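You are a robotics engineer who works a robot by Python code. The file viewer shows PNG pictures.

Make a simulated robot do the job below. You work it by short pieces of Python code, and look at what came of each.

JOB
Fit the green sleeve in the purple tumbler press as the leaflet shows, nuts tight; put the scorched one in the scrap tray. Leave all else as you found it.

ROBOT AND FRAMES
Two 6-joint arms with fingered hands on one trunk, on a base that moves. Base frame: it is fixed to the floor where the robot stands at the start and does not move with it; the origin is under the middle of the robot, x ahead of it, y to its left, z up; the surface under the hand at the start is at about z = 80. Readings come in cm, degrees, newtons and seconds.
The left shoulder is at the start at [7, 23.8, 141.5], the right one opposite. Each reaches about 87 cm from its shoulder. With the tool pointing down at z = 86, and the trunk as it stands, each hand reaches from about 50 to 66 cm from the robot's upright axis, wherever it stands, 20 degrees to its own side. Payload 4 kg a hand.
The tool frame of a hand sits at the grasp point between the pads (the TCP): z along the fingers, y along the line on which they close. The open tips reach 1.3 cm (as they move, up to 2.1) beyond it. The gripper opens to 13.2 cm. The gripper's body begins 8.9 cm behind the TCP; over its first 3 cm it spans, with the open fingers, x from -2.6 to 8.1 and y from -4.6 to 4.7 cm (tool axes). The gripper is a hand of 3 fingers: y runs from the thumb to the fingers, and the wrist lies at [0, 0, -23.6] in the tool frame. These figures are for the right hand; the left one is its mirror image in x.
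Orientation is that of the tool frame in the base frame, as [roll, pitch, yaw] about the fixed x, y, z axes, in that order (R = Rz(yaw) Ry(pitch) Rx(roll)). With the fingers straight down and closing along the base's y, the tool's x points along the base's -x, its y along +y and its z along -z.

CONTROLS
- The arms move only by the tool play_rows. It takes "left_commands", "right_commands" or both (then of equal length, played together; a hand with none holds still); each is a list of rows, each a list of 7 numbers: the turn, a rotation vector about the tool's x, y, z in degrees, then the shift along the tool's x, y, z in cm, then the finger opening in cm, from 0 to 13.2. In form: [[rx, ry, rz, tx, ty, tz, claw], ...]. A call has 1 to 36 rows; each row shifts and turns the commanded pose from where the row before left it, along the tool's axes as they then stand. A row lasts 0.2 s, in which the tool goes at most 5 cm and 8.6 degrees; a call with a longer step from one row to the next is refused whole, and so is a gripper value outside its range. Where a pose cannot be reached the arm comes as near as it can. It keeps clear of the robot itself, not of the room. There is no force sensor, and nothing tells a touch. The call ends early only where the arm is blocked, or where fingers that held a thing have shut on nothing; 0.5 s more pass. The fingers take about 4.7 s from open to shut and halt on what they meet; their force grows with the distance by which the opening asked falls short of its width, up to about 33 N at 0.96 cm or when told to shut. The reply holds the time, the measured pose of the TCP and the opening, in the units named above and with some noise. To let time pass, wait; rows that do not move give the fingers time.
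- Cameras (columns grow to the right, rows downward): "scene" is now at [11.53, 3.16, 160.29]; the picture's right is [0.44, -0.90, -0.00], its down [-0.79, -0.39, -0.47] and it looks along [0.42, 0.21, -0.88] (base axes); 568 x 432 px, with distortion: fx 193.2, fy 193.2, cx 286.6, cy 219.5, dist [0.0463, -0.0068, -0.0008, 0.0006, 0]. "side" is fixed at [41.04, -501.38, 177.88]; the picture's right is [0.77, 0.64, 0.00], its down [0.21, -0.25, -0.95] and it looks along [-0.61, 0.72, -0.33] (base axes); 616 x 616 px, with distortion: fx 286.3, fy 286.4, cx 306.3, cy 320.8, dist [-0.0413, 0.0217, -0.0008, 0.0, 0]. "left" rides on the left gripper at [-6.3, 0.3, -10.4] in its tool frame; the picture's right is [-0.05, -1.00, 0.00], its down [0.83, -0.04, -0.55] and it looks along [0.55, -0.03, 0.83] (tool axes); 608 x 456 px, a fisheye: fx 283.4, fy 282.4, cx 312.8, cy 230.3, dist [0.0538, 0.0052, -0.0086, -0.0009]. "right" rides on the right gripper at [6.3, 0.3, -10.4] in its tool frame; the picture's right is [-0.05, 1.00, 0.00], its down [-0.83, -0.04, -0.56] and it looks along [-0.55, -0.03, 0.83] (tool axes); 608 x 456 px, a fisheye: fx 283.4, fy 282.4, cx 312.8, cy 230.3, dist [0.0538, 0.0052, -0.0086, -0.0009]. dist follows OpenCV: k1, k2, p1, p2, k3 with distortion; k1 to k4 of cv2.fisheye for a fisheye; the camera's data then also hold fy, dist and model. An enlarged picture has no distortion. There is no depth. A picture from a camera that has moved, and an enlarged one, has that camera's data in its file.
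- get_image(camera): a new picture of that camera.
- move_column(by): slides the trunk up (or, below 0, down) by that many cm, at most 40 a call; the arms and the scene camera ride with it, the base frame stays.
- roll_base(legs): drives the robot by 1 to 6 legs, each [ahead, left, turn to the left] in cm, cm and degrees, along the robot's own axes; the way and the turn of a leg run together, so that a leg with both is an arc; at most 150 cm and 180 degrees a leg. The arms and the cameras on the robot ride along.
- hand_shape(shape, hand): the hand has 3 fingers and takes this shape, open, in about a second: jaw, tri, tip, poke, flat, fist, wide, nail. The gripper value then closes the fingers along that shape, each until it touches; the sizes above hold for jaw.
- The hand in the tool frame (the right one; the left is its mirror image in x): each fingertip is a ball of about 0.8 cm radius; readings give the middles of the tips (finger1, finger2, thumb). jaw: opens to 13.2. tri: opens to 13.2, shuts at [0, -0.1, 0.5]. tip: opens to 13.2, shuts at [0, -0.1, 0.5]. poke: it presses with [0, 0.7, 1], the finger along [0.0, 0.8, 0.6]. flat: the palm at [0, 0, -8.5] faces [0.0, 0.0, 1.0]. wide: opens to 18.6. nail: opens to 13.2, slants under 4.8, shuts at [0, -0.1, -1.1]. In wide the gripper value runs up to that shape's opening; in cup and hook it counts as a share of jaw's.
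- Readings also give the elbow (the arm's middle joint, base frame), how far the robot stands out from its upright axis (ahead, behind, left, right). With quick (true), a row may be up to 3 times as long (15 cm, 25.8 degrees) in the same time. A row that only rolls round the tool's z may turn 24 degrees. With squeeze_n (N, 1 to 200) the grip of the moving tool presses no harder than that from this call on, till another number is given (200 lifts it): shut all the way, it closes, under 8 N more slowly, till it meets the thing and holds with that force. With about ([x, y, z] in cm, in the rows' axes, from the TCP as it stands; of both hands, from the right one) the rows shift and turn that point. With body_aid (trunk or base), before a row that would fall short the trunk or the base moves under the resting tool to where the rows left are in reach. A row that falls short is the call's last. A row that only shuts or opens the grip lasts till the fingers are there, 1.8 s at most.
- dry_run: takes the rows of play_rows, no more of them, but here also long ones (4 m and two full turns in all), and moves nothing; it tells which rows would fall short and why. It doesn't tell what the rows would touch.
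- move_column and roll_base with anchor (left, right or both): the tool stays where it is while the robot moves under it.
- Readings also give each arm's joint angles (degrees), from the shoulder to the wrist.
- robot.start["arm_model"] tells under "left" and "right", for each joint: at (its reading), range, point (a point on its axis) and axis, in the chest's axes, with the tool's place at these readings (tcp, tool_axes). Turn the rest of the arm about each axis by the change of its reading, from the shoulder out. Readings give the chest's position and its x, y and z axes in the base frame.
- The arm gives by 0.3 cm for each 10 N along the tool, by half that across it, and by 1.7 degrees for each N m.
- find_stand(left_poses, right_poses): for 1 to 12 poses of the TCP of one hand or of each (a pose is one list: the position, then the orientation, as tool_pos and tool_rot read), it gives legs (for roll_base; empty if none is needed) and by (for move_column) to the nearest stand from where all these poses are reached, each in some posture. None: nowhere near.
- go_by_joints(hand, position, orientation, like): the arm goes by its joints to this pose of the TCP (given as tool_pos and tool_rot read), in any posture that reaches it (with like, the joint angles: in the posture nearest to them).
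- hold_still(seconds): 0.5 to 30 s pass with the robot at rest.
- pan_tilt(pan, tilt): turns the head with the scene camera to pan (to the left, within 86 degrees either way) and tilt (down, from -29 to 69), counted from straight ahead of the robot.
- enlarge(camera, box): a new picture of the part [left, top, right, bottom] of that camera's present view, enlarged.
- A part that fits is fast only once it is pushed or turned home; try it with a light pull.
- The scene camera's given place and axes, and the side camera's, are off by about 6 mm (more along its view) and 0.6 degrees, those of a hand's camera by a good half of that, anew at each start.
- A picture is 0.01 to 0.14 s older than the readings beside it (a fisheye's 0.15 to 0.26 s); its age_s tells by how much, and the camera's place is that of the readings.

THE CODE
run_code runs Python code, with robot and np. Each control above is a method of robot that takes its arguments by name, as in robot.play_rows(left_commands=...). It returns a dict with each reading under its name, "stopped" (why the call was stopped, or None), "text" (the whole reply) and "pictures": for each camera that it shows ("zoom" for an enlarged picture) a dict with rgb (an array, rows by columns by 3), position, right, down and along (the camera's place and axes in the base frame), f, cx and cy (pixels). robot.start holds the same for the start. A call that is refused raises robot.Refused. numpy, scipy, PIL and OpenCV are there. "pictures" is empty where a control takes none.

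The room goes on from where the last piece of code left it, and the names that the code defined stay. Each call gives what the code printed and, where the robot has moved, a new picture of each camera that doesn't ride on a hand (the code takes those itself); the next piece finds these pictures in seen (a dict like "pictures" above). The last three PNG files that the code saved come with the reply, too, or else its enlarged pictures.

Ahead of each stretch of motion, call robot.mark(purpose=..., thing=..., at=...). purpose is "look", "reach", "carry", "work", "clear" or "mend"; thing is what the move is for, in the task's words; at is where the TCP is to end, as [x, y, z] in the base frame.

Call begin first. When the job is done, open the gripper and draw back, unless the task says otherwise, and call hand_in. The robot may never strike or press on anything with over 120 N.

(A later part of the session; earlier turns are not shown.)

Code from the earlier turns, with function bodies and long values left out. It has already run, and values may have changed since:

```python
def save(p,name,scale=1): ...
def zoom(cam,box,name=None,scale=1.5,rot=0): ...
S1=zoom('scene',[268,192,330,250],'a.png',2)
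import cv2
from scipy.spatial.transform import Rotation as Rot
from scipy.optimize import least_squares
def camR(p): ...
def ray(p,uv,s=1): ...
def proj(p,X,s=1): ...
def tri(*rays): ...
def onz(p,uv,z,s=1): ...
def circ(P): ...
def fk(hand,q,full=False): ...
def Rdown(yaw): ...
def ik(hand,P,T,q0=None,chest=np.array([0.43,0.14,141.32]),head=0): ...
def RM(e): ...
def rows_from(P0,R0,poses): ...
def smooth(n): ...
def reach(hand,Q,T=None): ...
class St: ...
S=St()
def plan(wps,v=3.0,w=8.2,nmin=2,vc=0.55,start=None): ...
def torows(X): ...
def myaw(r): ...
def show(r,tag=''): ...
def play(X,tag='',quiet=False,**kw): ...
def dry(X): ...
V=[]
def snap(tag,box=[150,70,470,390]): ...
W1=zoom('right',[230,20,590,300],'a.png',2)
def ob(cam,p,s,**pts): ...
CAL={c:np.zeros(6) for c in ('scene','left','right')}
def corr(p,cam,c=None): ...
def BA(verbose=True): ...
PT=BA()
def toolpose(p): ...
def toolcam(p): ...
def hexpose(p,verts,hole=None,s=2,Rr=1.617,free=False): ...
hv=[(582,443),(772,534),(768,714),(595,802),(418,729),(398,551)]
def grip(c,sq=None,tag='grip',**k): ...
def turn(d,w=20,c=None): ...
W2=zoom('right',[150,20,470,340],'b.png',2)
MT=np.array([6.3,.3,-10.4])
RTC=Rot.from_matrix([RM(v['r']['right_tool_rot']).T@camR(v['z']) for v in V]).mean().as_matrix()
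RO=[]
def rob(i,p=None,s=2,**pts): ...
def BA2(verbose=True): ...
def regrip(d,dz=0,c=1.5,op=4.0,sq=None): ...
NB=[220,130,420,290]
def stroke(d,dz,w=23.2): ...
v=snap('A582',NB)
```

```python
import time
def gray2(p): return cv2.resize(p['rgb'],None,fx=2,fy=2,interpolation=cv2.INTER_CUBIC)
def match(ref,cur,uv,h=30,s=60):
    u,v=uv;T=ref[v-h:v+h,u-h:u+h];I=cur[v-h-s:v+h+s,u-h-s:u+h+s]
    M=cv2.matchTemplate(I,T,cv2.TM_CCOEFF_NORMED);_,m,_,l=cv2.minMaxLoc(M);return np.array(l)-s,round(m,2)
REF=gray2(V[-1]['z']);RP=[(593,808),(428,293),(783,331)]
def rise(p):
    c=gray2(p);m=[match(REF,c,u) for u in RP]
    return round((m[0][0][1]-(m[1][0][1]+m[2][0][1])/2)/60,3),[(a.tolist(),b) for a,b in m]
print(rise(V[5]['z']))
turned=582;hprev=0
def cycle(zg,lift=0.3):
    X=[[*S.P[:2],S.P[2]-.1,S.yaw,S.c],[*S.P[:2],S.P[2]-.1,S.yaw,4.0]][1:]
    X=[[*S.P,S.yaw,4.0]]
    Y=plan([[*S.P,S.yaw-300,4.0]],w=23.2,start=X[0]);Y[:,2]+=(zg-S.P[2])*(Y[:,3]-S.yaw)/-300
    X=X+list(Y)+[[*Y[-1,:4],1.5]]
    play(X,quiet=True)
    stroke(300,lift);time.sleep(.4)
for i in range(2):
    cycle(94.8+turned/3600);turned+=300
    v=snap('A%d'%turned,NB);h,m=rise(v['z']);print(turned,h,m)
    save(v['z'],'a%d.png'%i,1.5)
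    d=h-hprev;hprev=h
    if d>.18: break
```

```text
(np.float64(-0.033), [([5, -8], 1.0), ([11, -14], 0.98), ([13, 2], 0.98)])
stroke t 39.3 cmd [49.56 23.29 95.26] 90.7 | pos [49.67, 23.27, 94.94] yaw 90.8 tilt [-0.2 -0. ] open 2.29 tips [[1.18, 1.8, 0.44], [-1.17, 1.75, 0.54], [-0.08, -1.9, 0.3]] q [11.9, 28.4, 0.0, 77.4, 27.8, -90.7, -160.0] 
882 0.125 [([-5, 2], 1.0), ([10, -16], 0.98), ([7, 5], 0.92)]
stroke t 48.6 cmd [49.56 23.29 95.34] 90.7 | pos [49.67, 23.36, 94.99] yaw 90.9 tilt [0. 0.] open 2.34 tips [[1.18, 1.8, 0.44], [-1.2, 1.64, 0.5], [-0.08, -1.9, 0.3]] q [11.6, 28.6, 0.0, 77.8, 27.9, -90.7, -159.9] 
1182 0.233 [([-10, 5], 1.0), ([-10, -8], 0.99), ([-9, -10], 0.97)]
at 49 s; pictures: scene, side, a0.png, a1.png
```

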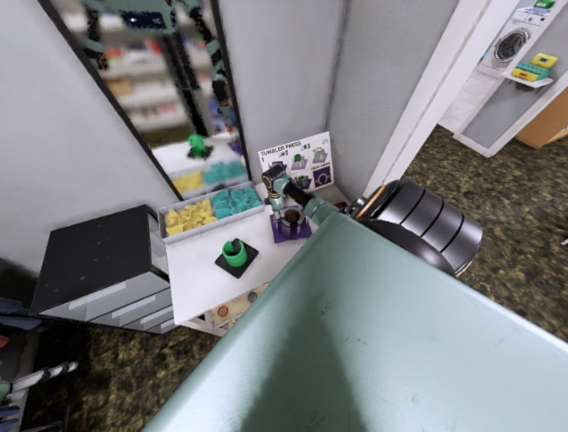

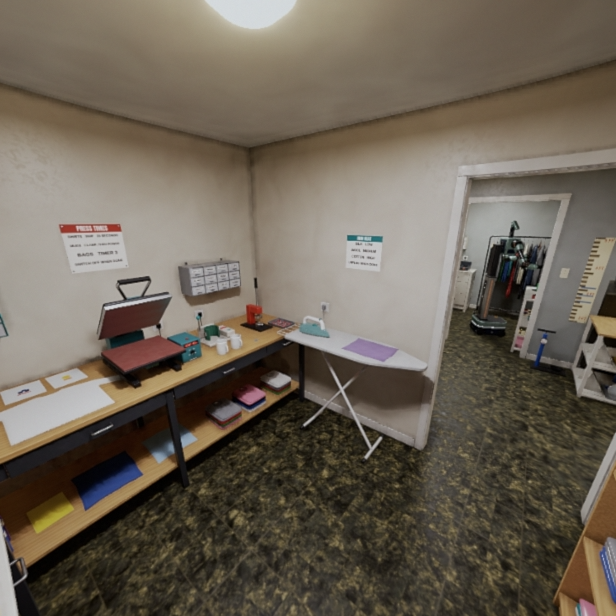

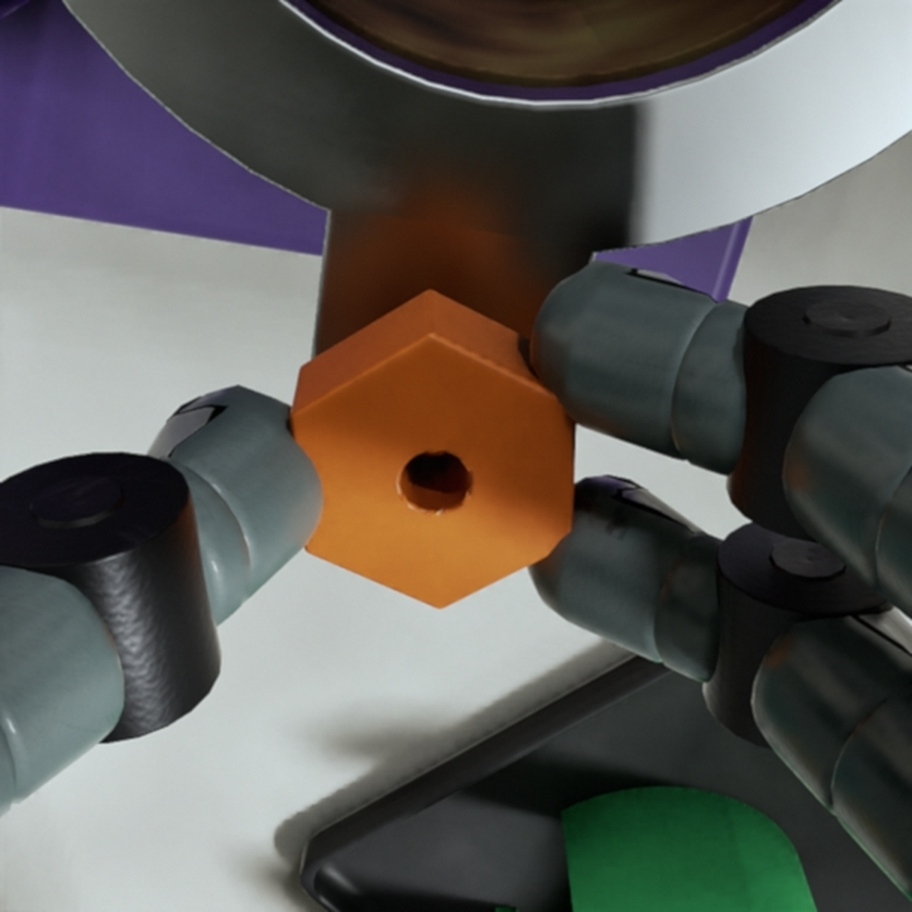

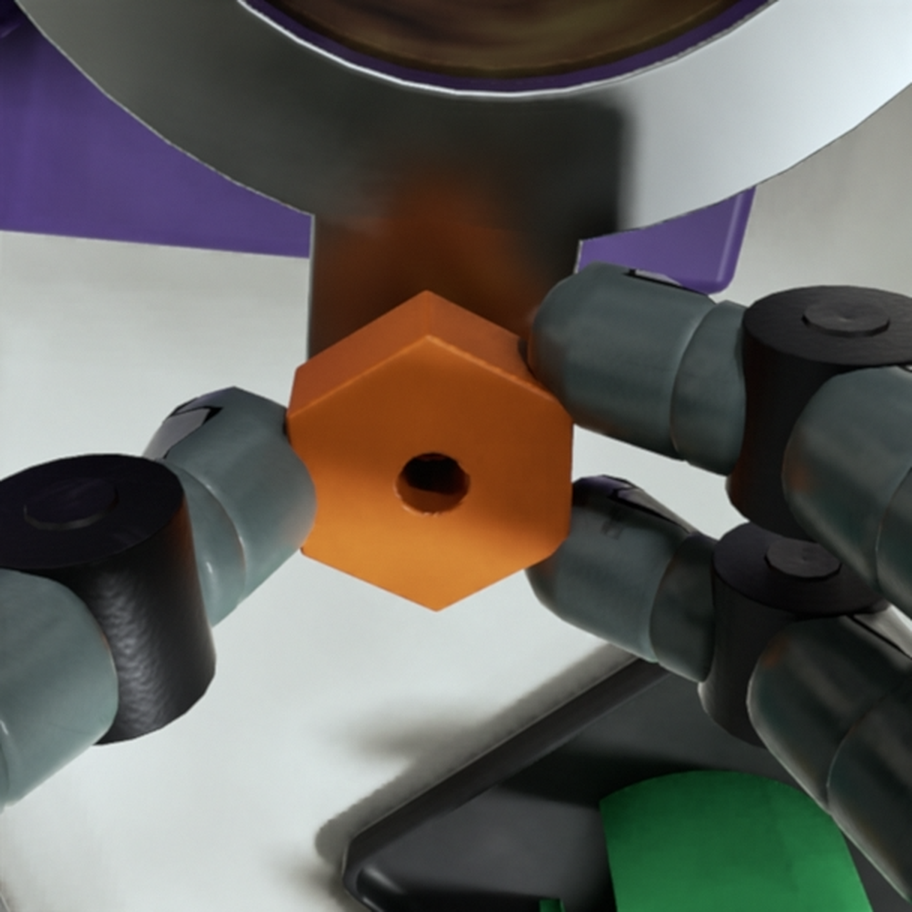

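```python
z=zoom('right',NB);print(rise(z),z['age_s'],V[-1]['z']['age_s'])
hprev=rise(z)[0]
for i in range(2):
    cycle(94.8+turned/3000,.35);turned+=300
    v=snap('A%d'%turned,NB);h,m=rise(v['z']);print(turned,h,m)
    save(v['z'],'a.png',1.5)
    d=h-hprev;hprev=h
    if d>.2 or d<.04: break
S6=zoom('scene',[258,192,298,232],'b.png',2)
```

```text
(np.float64(0.233), [([-10, 5], 1.0), ([-10, -8], 0.99), ([-9, -10], 0.97)]) 0.193 0.193
stroke t 58.1 cmd [49.56 23.29 95.54] 90.7 | pos [49.56, 23.26, 95.34] yaw 90.7 tilt [-0. -0.] open 2.28 tips [[1.26, 1.82, 0.48], [-1.27, 1.82, 0.42], [-0.08, -1.85, 0.3]] q [11.9, 28.7, 0.0, 78.1, 28.1, -91.3, -159.6] 
1482 0.633 [([-2, 0], 1.0), ([17, -47], 0.96), ([-55, -29], 0.83)]
at 58 s; pictures: scene, side, a.png, b.png
```

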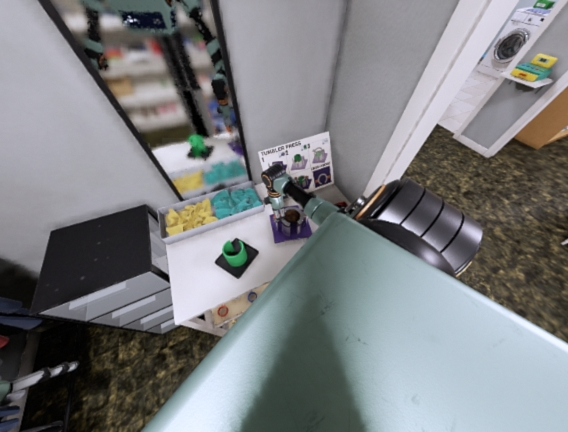

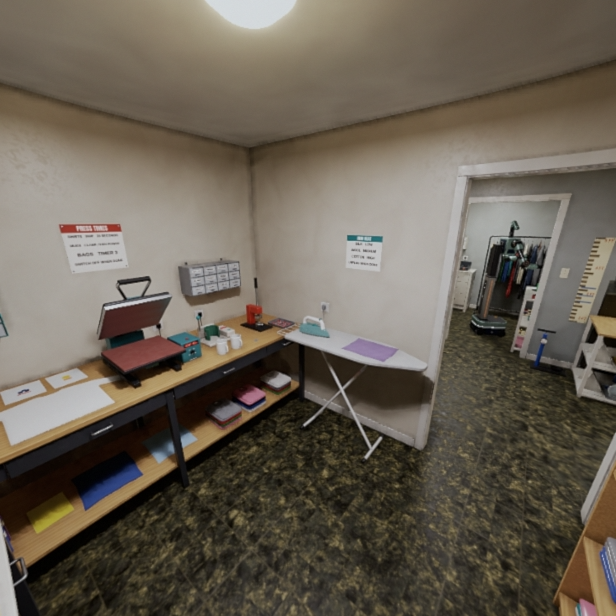

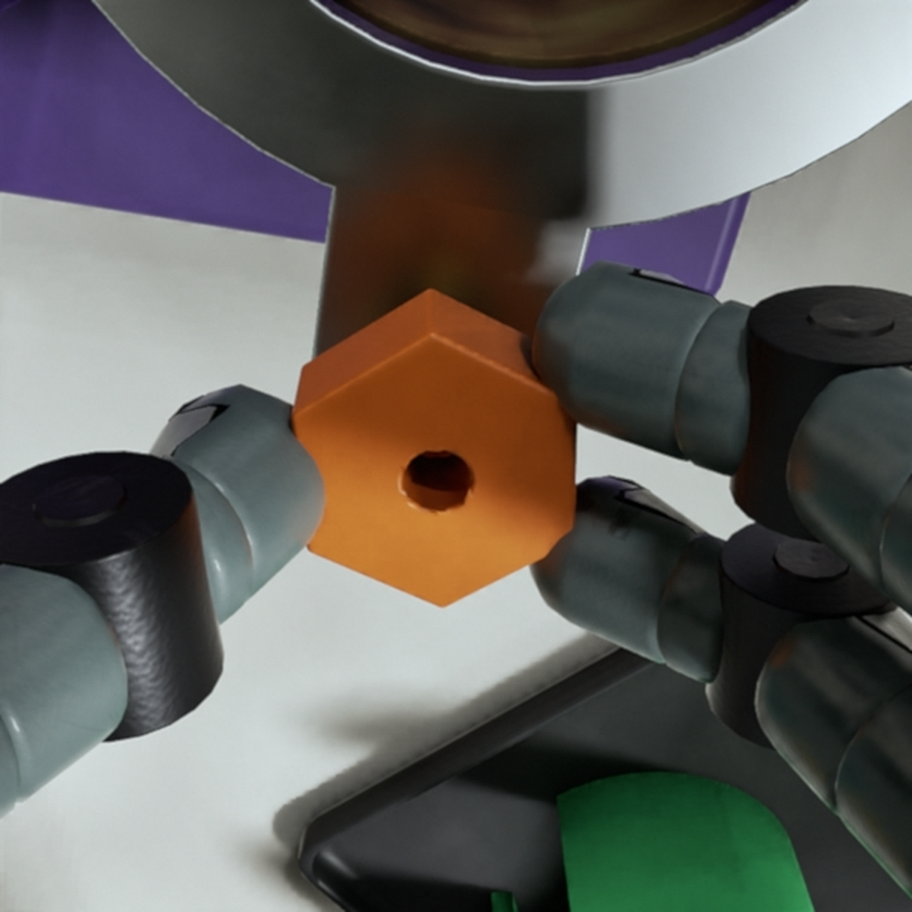

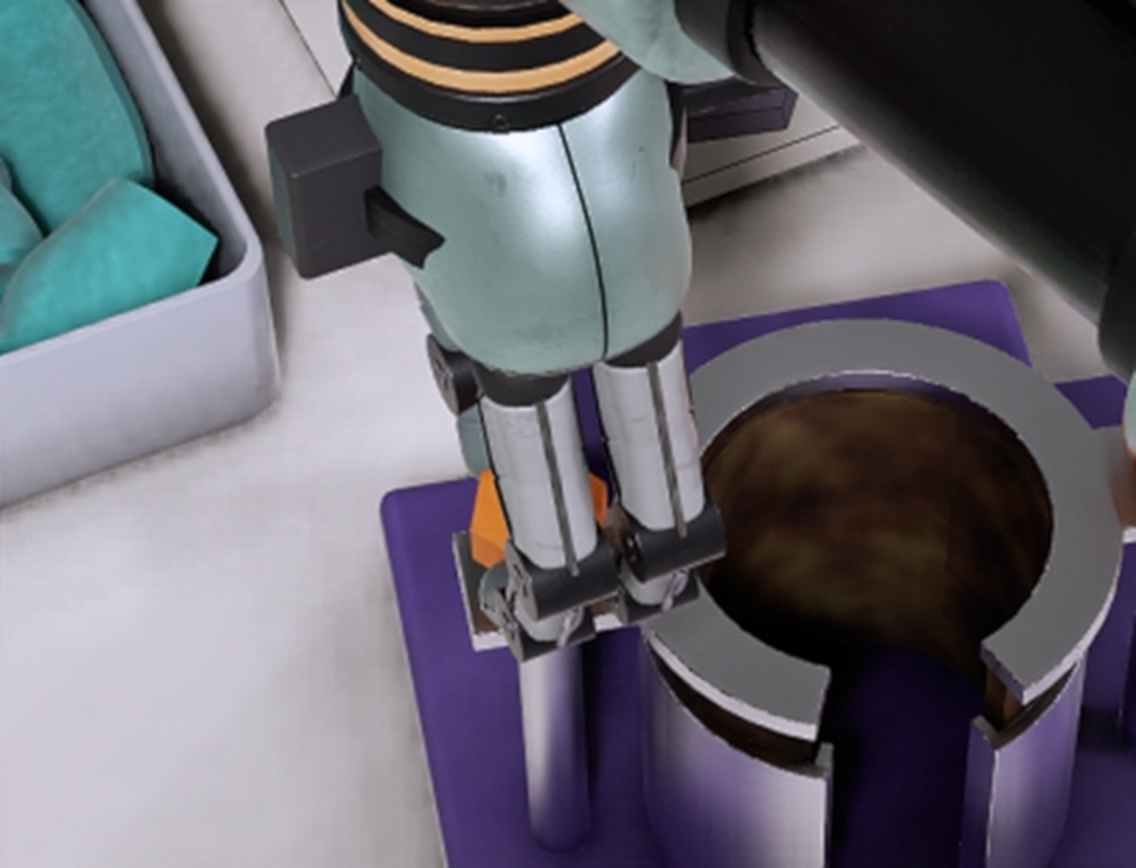

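```python
robot.mark(purpose='carry',thing='left nut',at=[35,17,82.3])
play(plan([[49.56,23.29,96.3,S.yaw,1.5]],v=.4))
v=snap('Alift',NB);save(v['z'],'a.png',1.5)
assert S.last['right_tool_pos'][2]>95.85
X=plan([[49.56,23.29,97.6,88,1.5],[43,24,97.6,45,1.5],[36,20,92,-20,1.5],[35,17,85,-60,1.5]],v=2.5,w=14)
t=dry(X);print(len(X),t[:100]);assert 'short' not in t
play(np.vstack([X,X[-1]]))
v=snap('parkA',[120,20,500,400]);save(v['z'],'b.png',2)
S7=zoom('scene',[258,192,298,232],'c.png',2)
```

```text
t 59.0 cmd [49.56 23.29 96.3 ] 90.7 | pos [49.61, 23.35, 96.28] yaw 90.7 tilt [ 0.  -0.1] open 2.19 tips [[1.23, 1.91, 0.47], [-1.18, 1.61, 0.35], [-0.07, -1.78, 0.23]] q [11.7, 29.3, 0.0, 79.6, 28.6, -92.5, -159.0] 
15 every row is in reach
right fingertips at the last pose, as now bent (base frame): [[36.2, 19.1, 84.
Traceback (most recent call last):
  File "code26", line 8, in <module>
    play(np.vstack([X,X[-1]]))
    ~~~~^^^^^^^^^^^^^^^^^^^^^^
  File "code15", line 26, in play
    r=robot.play_rows(right_commands=torows(x),**kw)
Refused: row 3 steps farther than a row can; nothing moved
at 59 s; pictures: scene, side, a.png
```

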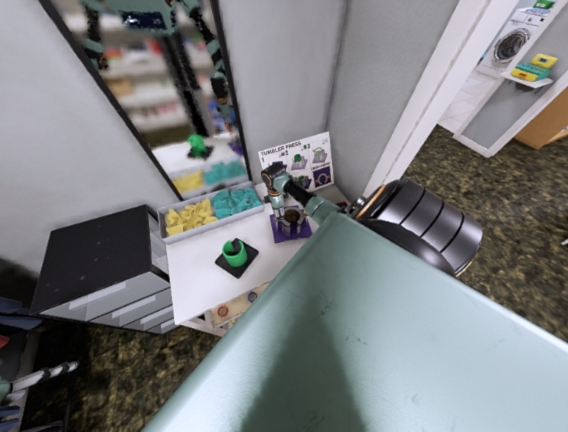

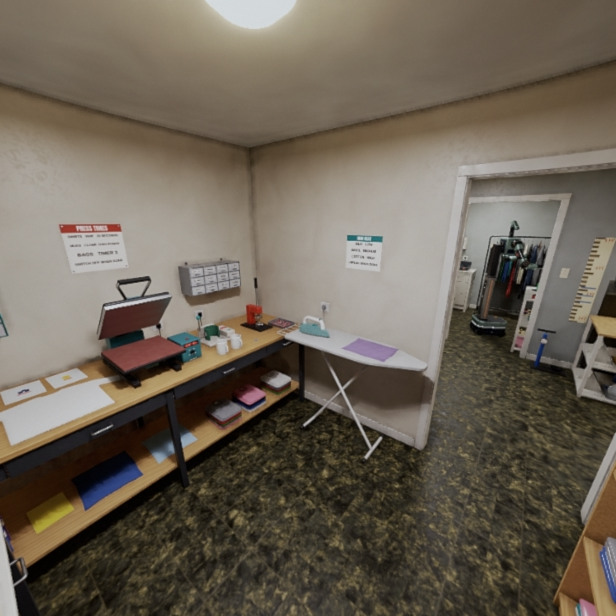

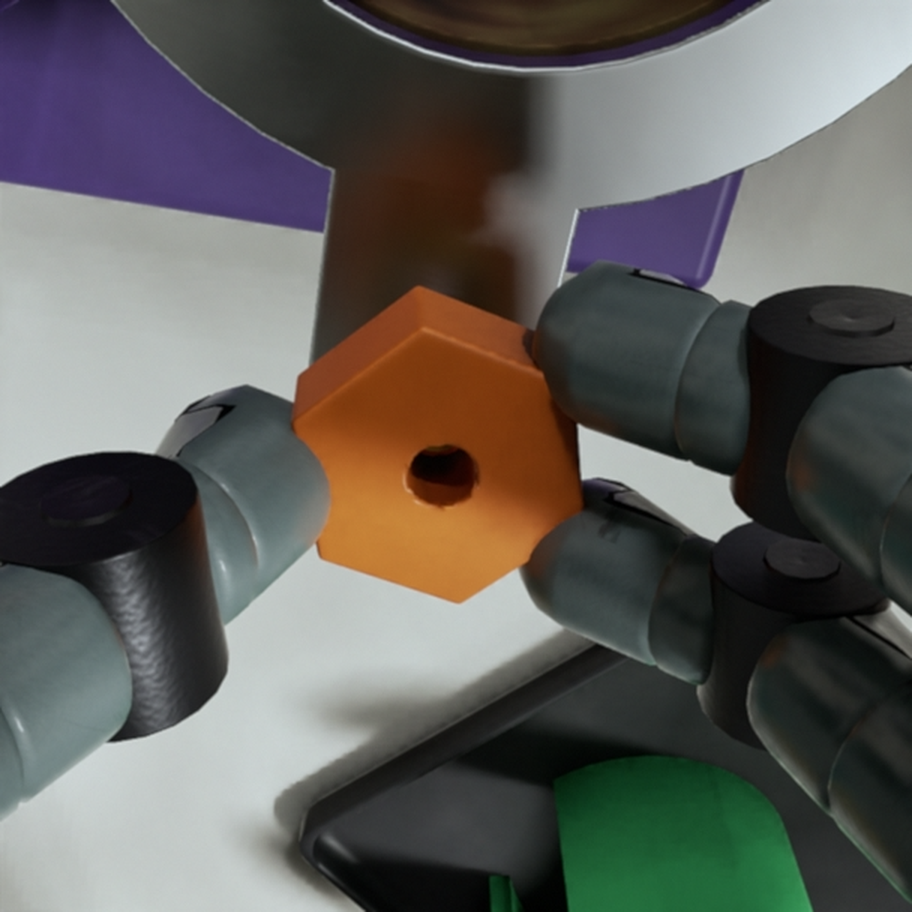

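```python
X=plan([[49.56,23.29,97.6,89,1.5],[43,24,97.6,55,1.5],[36,20,92,5,1.5],[35,17,85,-30,1.5]],v=2.5)
t=dry(X);print(len(X),t[:30]);assert 'short' not in t
play(np.vstack([X,X[-1]]),squeeze_n=8)
v=snap('parkA',[120,20,500,400]);save(v['z'],'b.png',2)
zoom('right',NB,'a.png',1.5)
S7=zoom('scene',[258,192,298,232],'c.png',2)
```

```text
19 every row is in reach
right fi
 t 63.5 cmd [35. 17. 85.] -30.0 | pos [35.17, 17.08, 85.01] yaw -30.0 tilt [-0. -0.] open 2.45 tips [[1.2, 1.96, 0.42], [-1.23, 1.81, 0.49], [0.0, -1.89, 0.3]] q [-16.4, 31.4, 0.0, 87.8, 31.7, -71.6, -34.5]
at 63 s; pictures: scene, side, b.png, a.png, c.png
```

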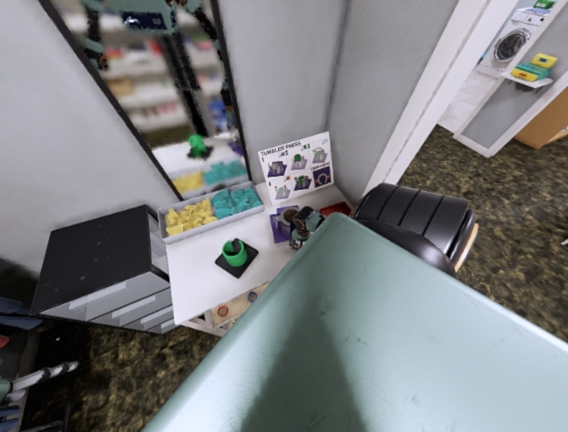

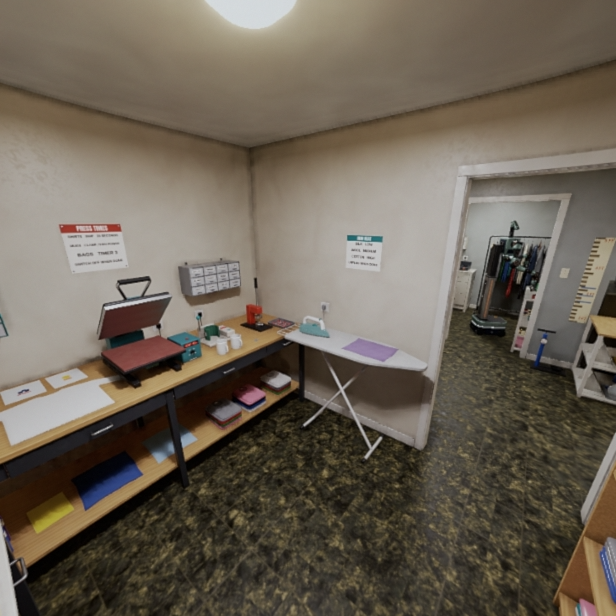

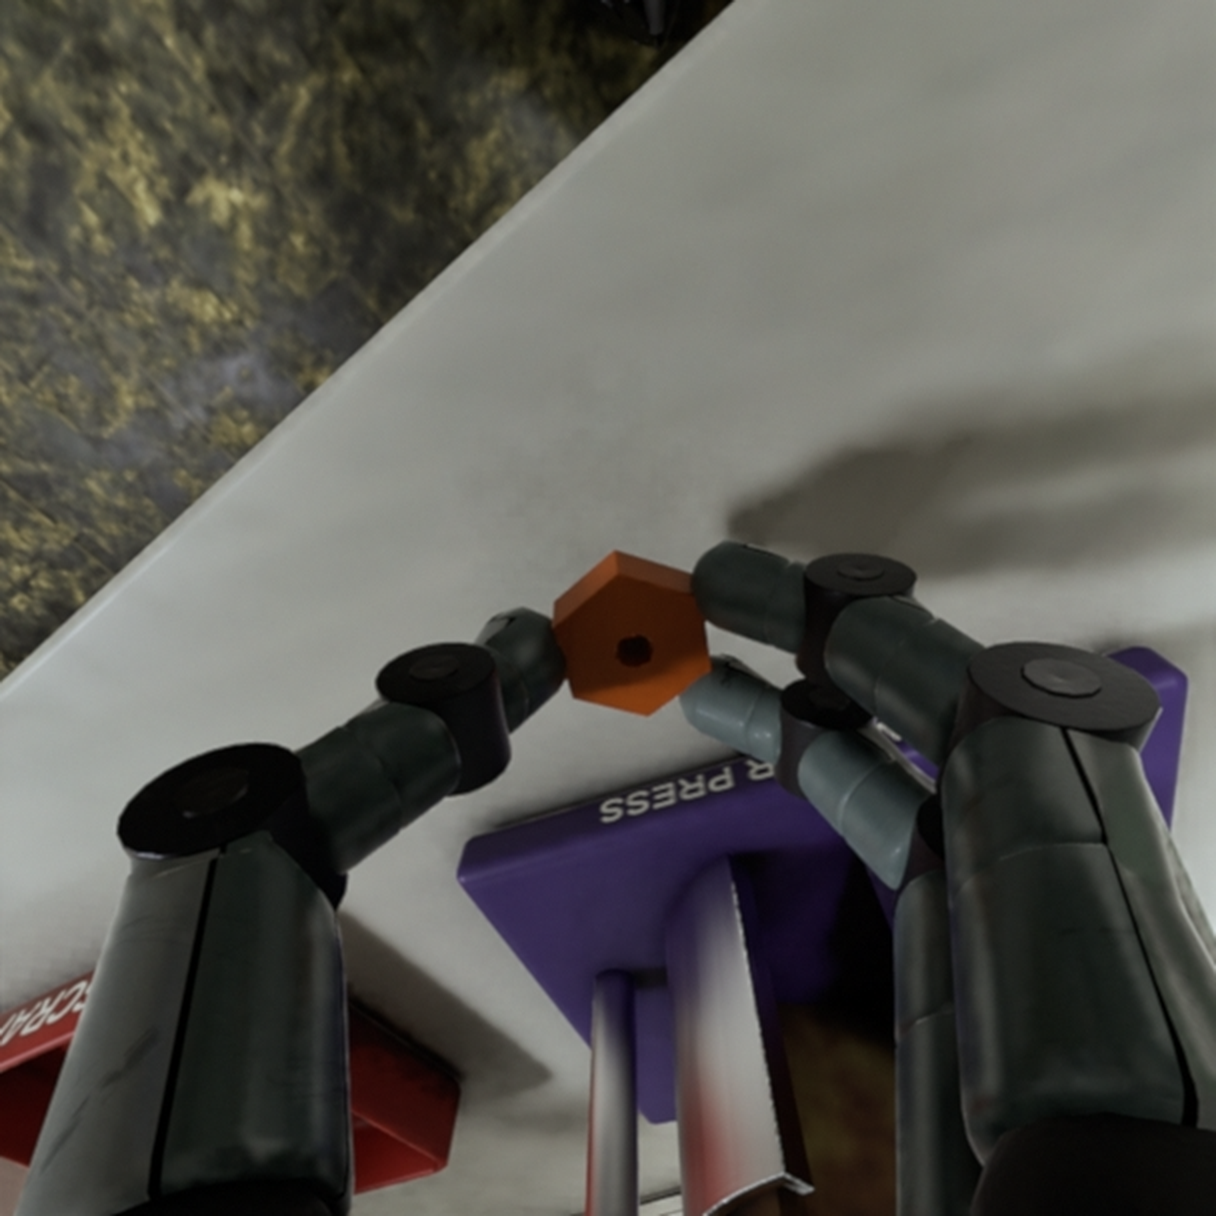

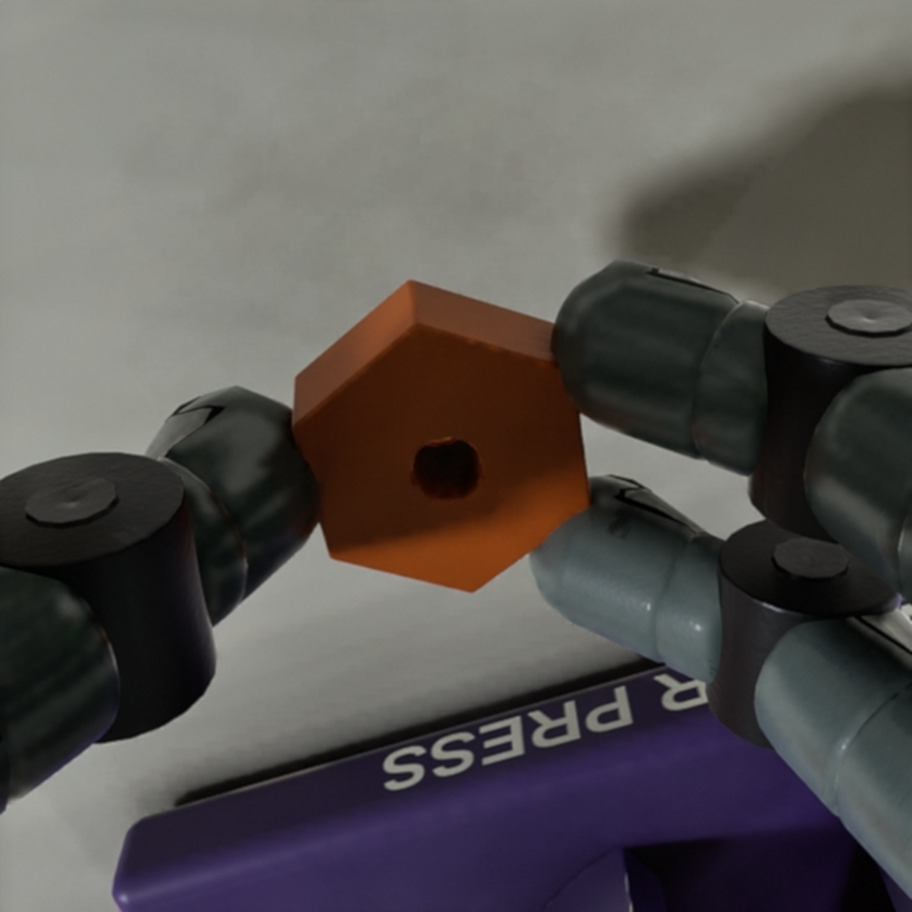

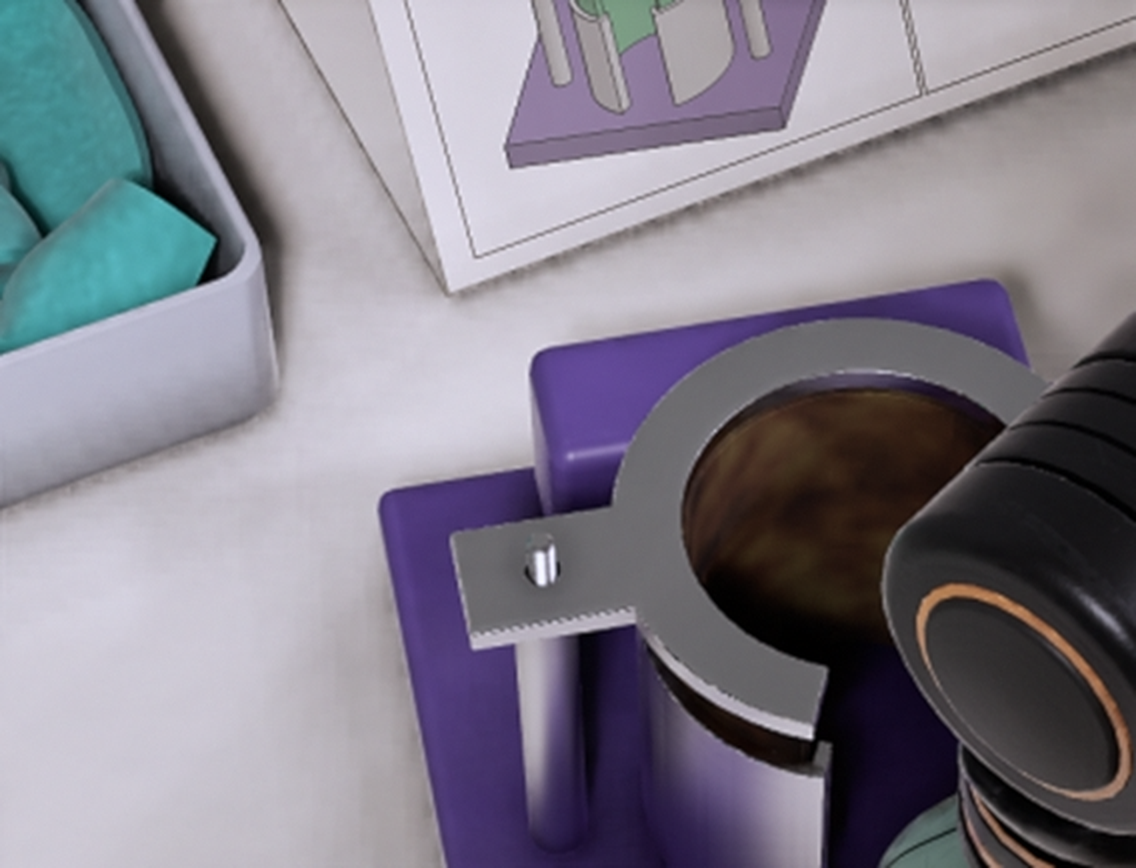

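```python
def C_(p): return corr(p,'right')
def plane(p,u1,u2,s=2):
    o,a=ray(p,u1,s);_,b=ray(p,u2,s);n=np.cross(a,b);n/=np.linalg.norm(n);return n,n@o
n1,d1=plane(C_(V[-1]['z']),(733,0),(0,683));n2,d2=plane(C_(V[1]['z']),(196,840),(915,702))
for y in (10,17,25): print(np.linalg.solve(np.array([n1,n2,[0,1,0]]),[d1,d2,y]))
n3,d3=plane(C_(V[-1]['z']),(495,829),(770,756))
print('base FL top',tri(ray(C_(V[-1]['z']),(1187,675),2),ray(C_(V[0]['z']),(472,462),2)))
print('base FL bot',tri(ray(C_(V[-1]['z']),(1148,646),2),ray(C_(V[0]['z']),(478,447),2)))
```

```text
[28.3  10.   80.28]
[28.08 17.   80.22]
[27.83 25.   80.16]
base FL top (array([43.95, 27.18, 82.29]), [0.06, 0.06])
base FL bot (array([43.98, 27.2 , 80.88]), [0.05, 0.05])
at 63 s; pictures: none, as the robot has not moved
```

```python
X=plan([[35,17,82.2,-30,1.5]],v=.8)
play(np.vstack([X,X[-1]]))
v=snap('setA',NB);save(v['z'],'a.png',1.5)
```

```text
t 64.7 cmd [35.  17.  82.2] -30.0 | pos [35.12, 17.1, 82.11] yaw -30.0 tilt [-0. -0.] open 2.45 tips [[1.2, 1.96, 0.42], [-1.23, 1.81, 0.49], [0.0, -1.89, 0.3]] q [-13.9, 28.3, 0.0, 81.2, 29.7, -68.3, -37.8]
at 65 s; pictures: scene, side, a.png
```

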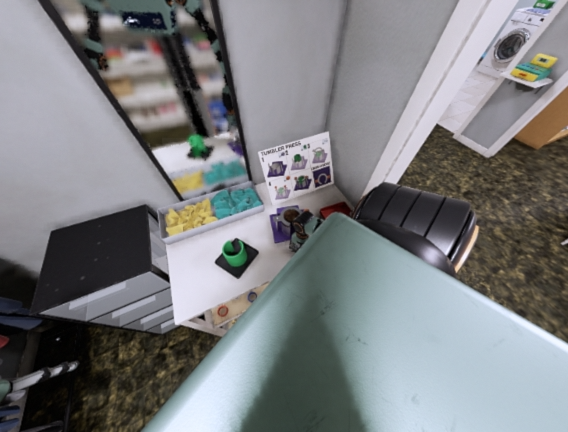

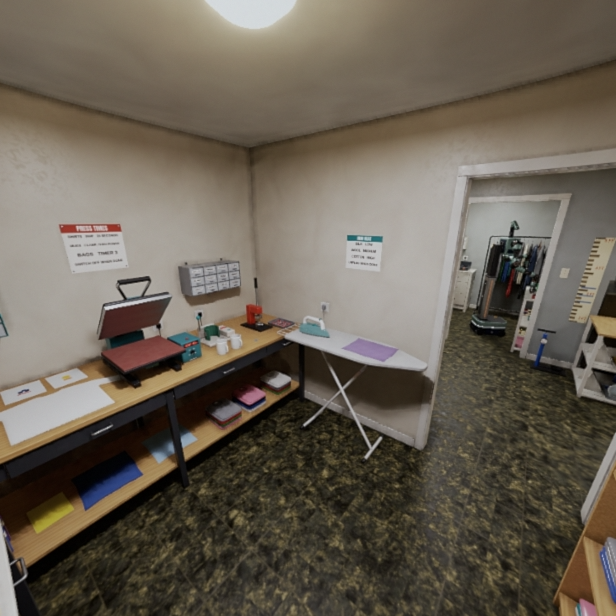

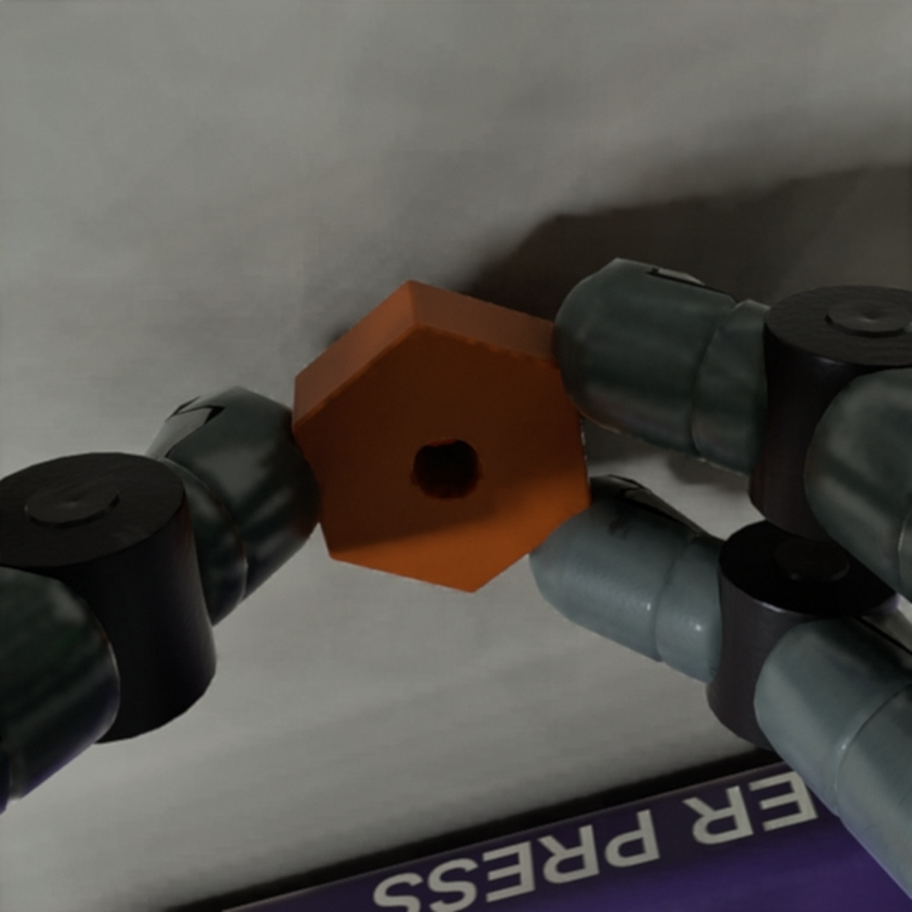

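```python
robot.mark(purpose='clear',thing='left nut',at=[35,17,82.1])
play([[35,17,82.1,-30,1.5],[35,17,82.1,-30,4.2]])
v=snap('relA',NB);save(v['z'],'a.png',2)
# hex angle of the right nut
for p,vs in ((C_(W1),[(670,866),(691,890),(662,932),(611,958),(589,934),(617,893)]),(corr(S1,'scene'),[(744,381),(805,386),(827,437),(788,478),(724,476),(705,425)])):
    W=np.array([onz(p,u,94.9,2) for u in vs]);c=W.mean(0);an=np.arctan2((W-c)[:,1],(W-c)[:,0]);print(c,np.degrees(an)%60)
print(onz(C_(W1),(634,912),94.88,2),onz(C_(V[0]['z']),(634,1028),94.88,2),PT['B']-PT['A']+[49.58,23.24,94.9])
```

```text
t 66.1 cmd [35.  17.  82.1] -30.0 | pos [35.05, 17.05, 82.01] yaw -30.0 tilt [-0. -0.] open 4.09 tips [[1.22, 2.8, 0.42], [-1.15, 2.82, 0.55], [-0.04, -3.01, 0.41]] q [-14.0, 28.3, 0.0, 81.1, 29.6, -68.1, -37.9] 
[46.79  8.74 94.9 ] [40.52 48.04 46.35 41.61 45.15 44.41]
[46.74  9.26 94.9 ] [44.47 46.01 49.43 45.98 45.58 50.96]
[46.87  8.89 94.88] [46.72  9.02 94.88] [46.7   9.13 94.88]
at 66 s; pictures: scene, side, a.png
```

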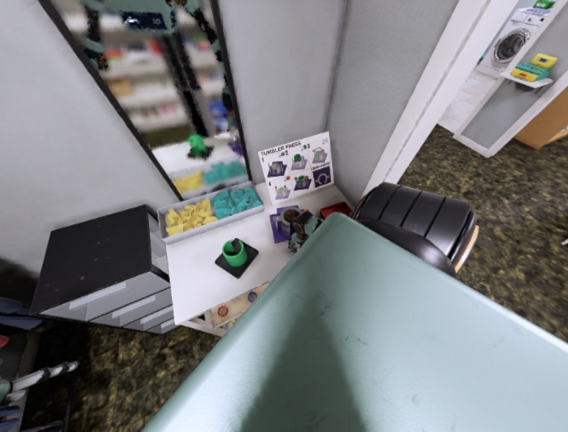

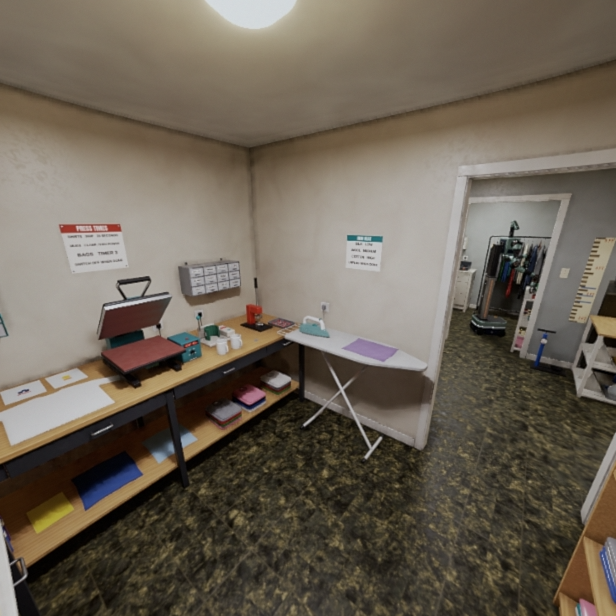

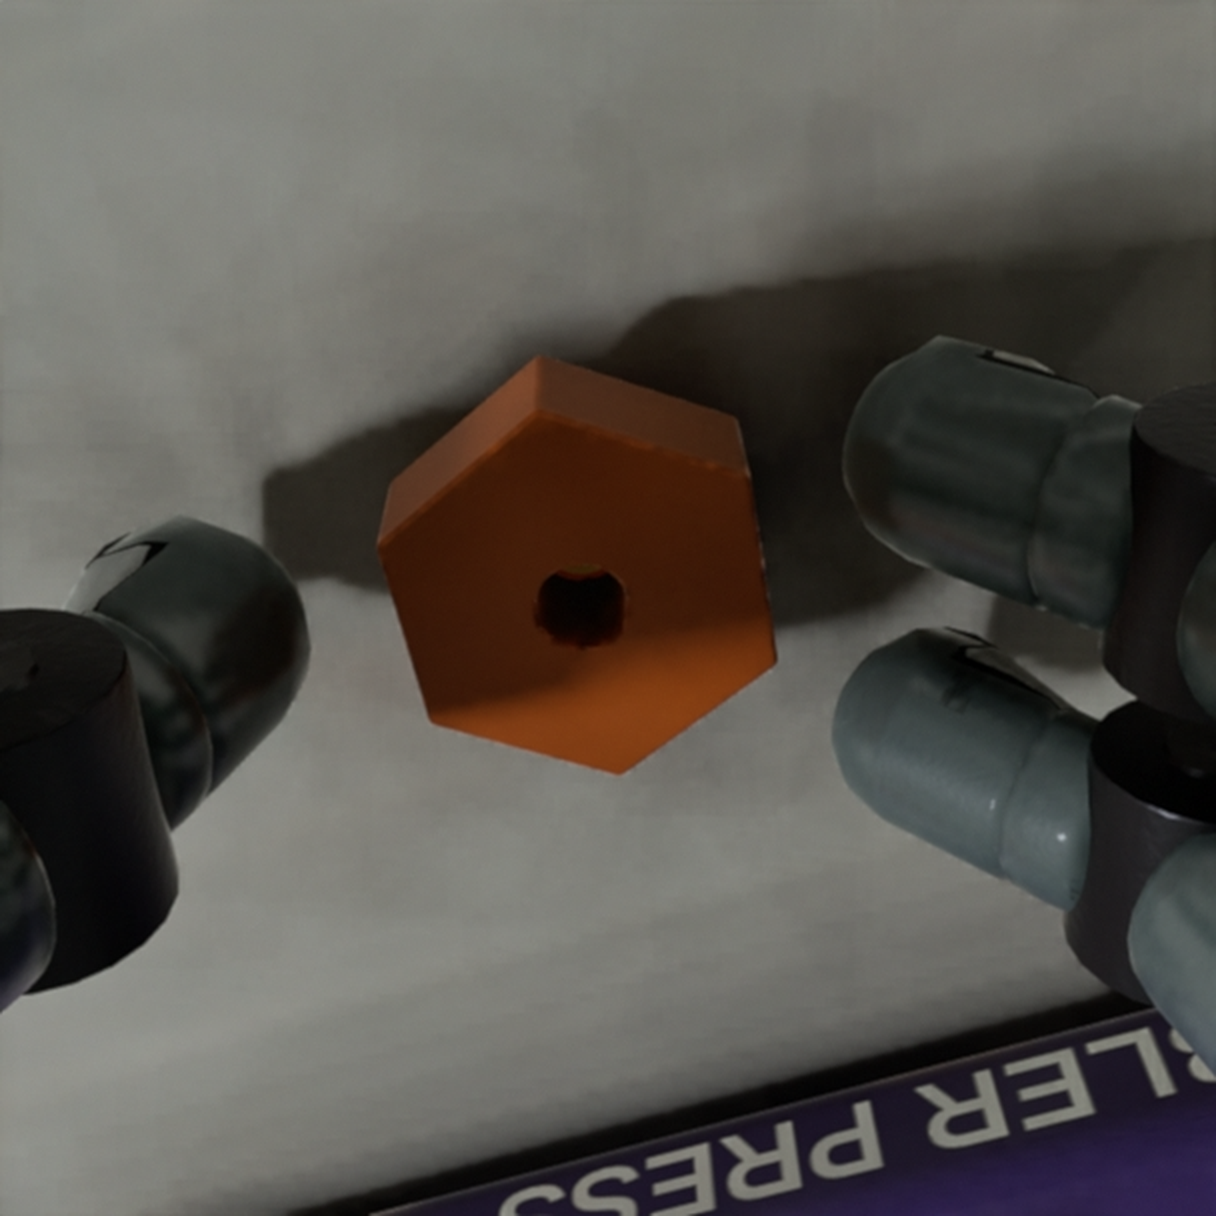

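```python
hvA=[(540,412),(747,474),(776,663),(620,774),(429,721),(378,548)]
print(hexpose(V[-1]['z'],hvA,(581,606)),hexpose(V[2]['z'],hv,(588,637)))
iRelA=len(V)-1
robot.mark(purpose='reach',thing='right nut of the tumbler press',at=[46.72,9.1,94.8])
X=plan([[35,17,85,-38,4.2],[36.5,13.5,94,-95,4.2],[42,10,98.3,-155,4.2],[46.7,9.1,97.3,-193.5,4.2]],v=2.5)
t=dry(X);print(len(X),t[:30]);assert 'short' not in t
play(np.vstack([X,X[-1]]))
v=snap('aboveB',[170,60,450,290]);save(v['z'],'a.png',2)
v['w']=zoom('right',[40,20,440,300],'b.png',2)
```

```text
(array([ 0.08,  0.09,  0.41, -8.69]), 1.4) (array([-0.18,  0.13,  0.4 ,  0.24]), 1.2)
22 every row is in reach
right fi
 t 71.1 cmd [46.7  9.1 97.3] -193.5 | pos [46.71, 9.06, 97.07] yaw -193.6 tilt [-0.05  0.22] open 4.06 tips [[1.22, 2.8, 0.42], [-1.15, 2.84, 0.6], [-0.04, -3.01, 0.41]] q [-6.5, 53.3, 0.0, 82.5, 54.5, -79.0, 124.2]
at 71 s; pictures: scene, side, a.png, b.png
```

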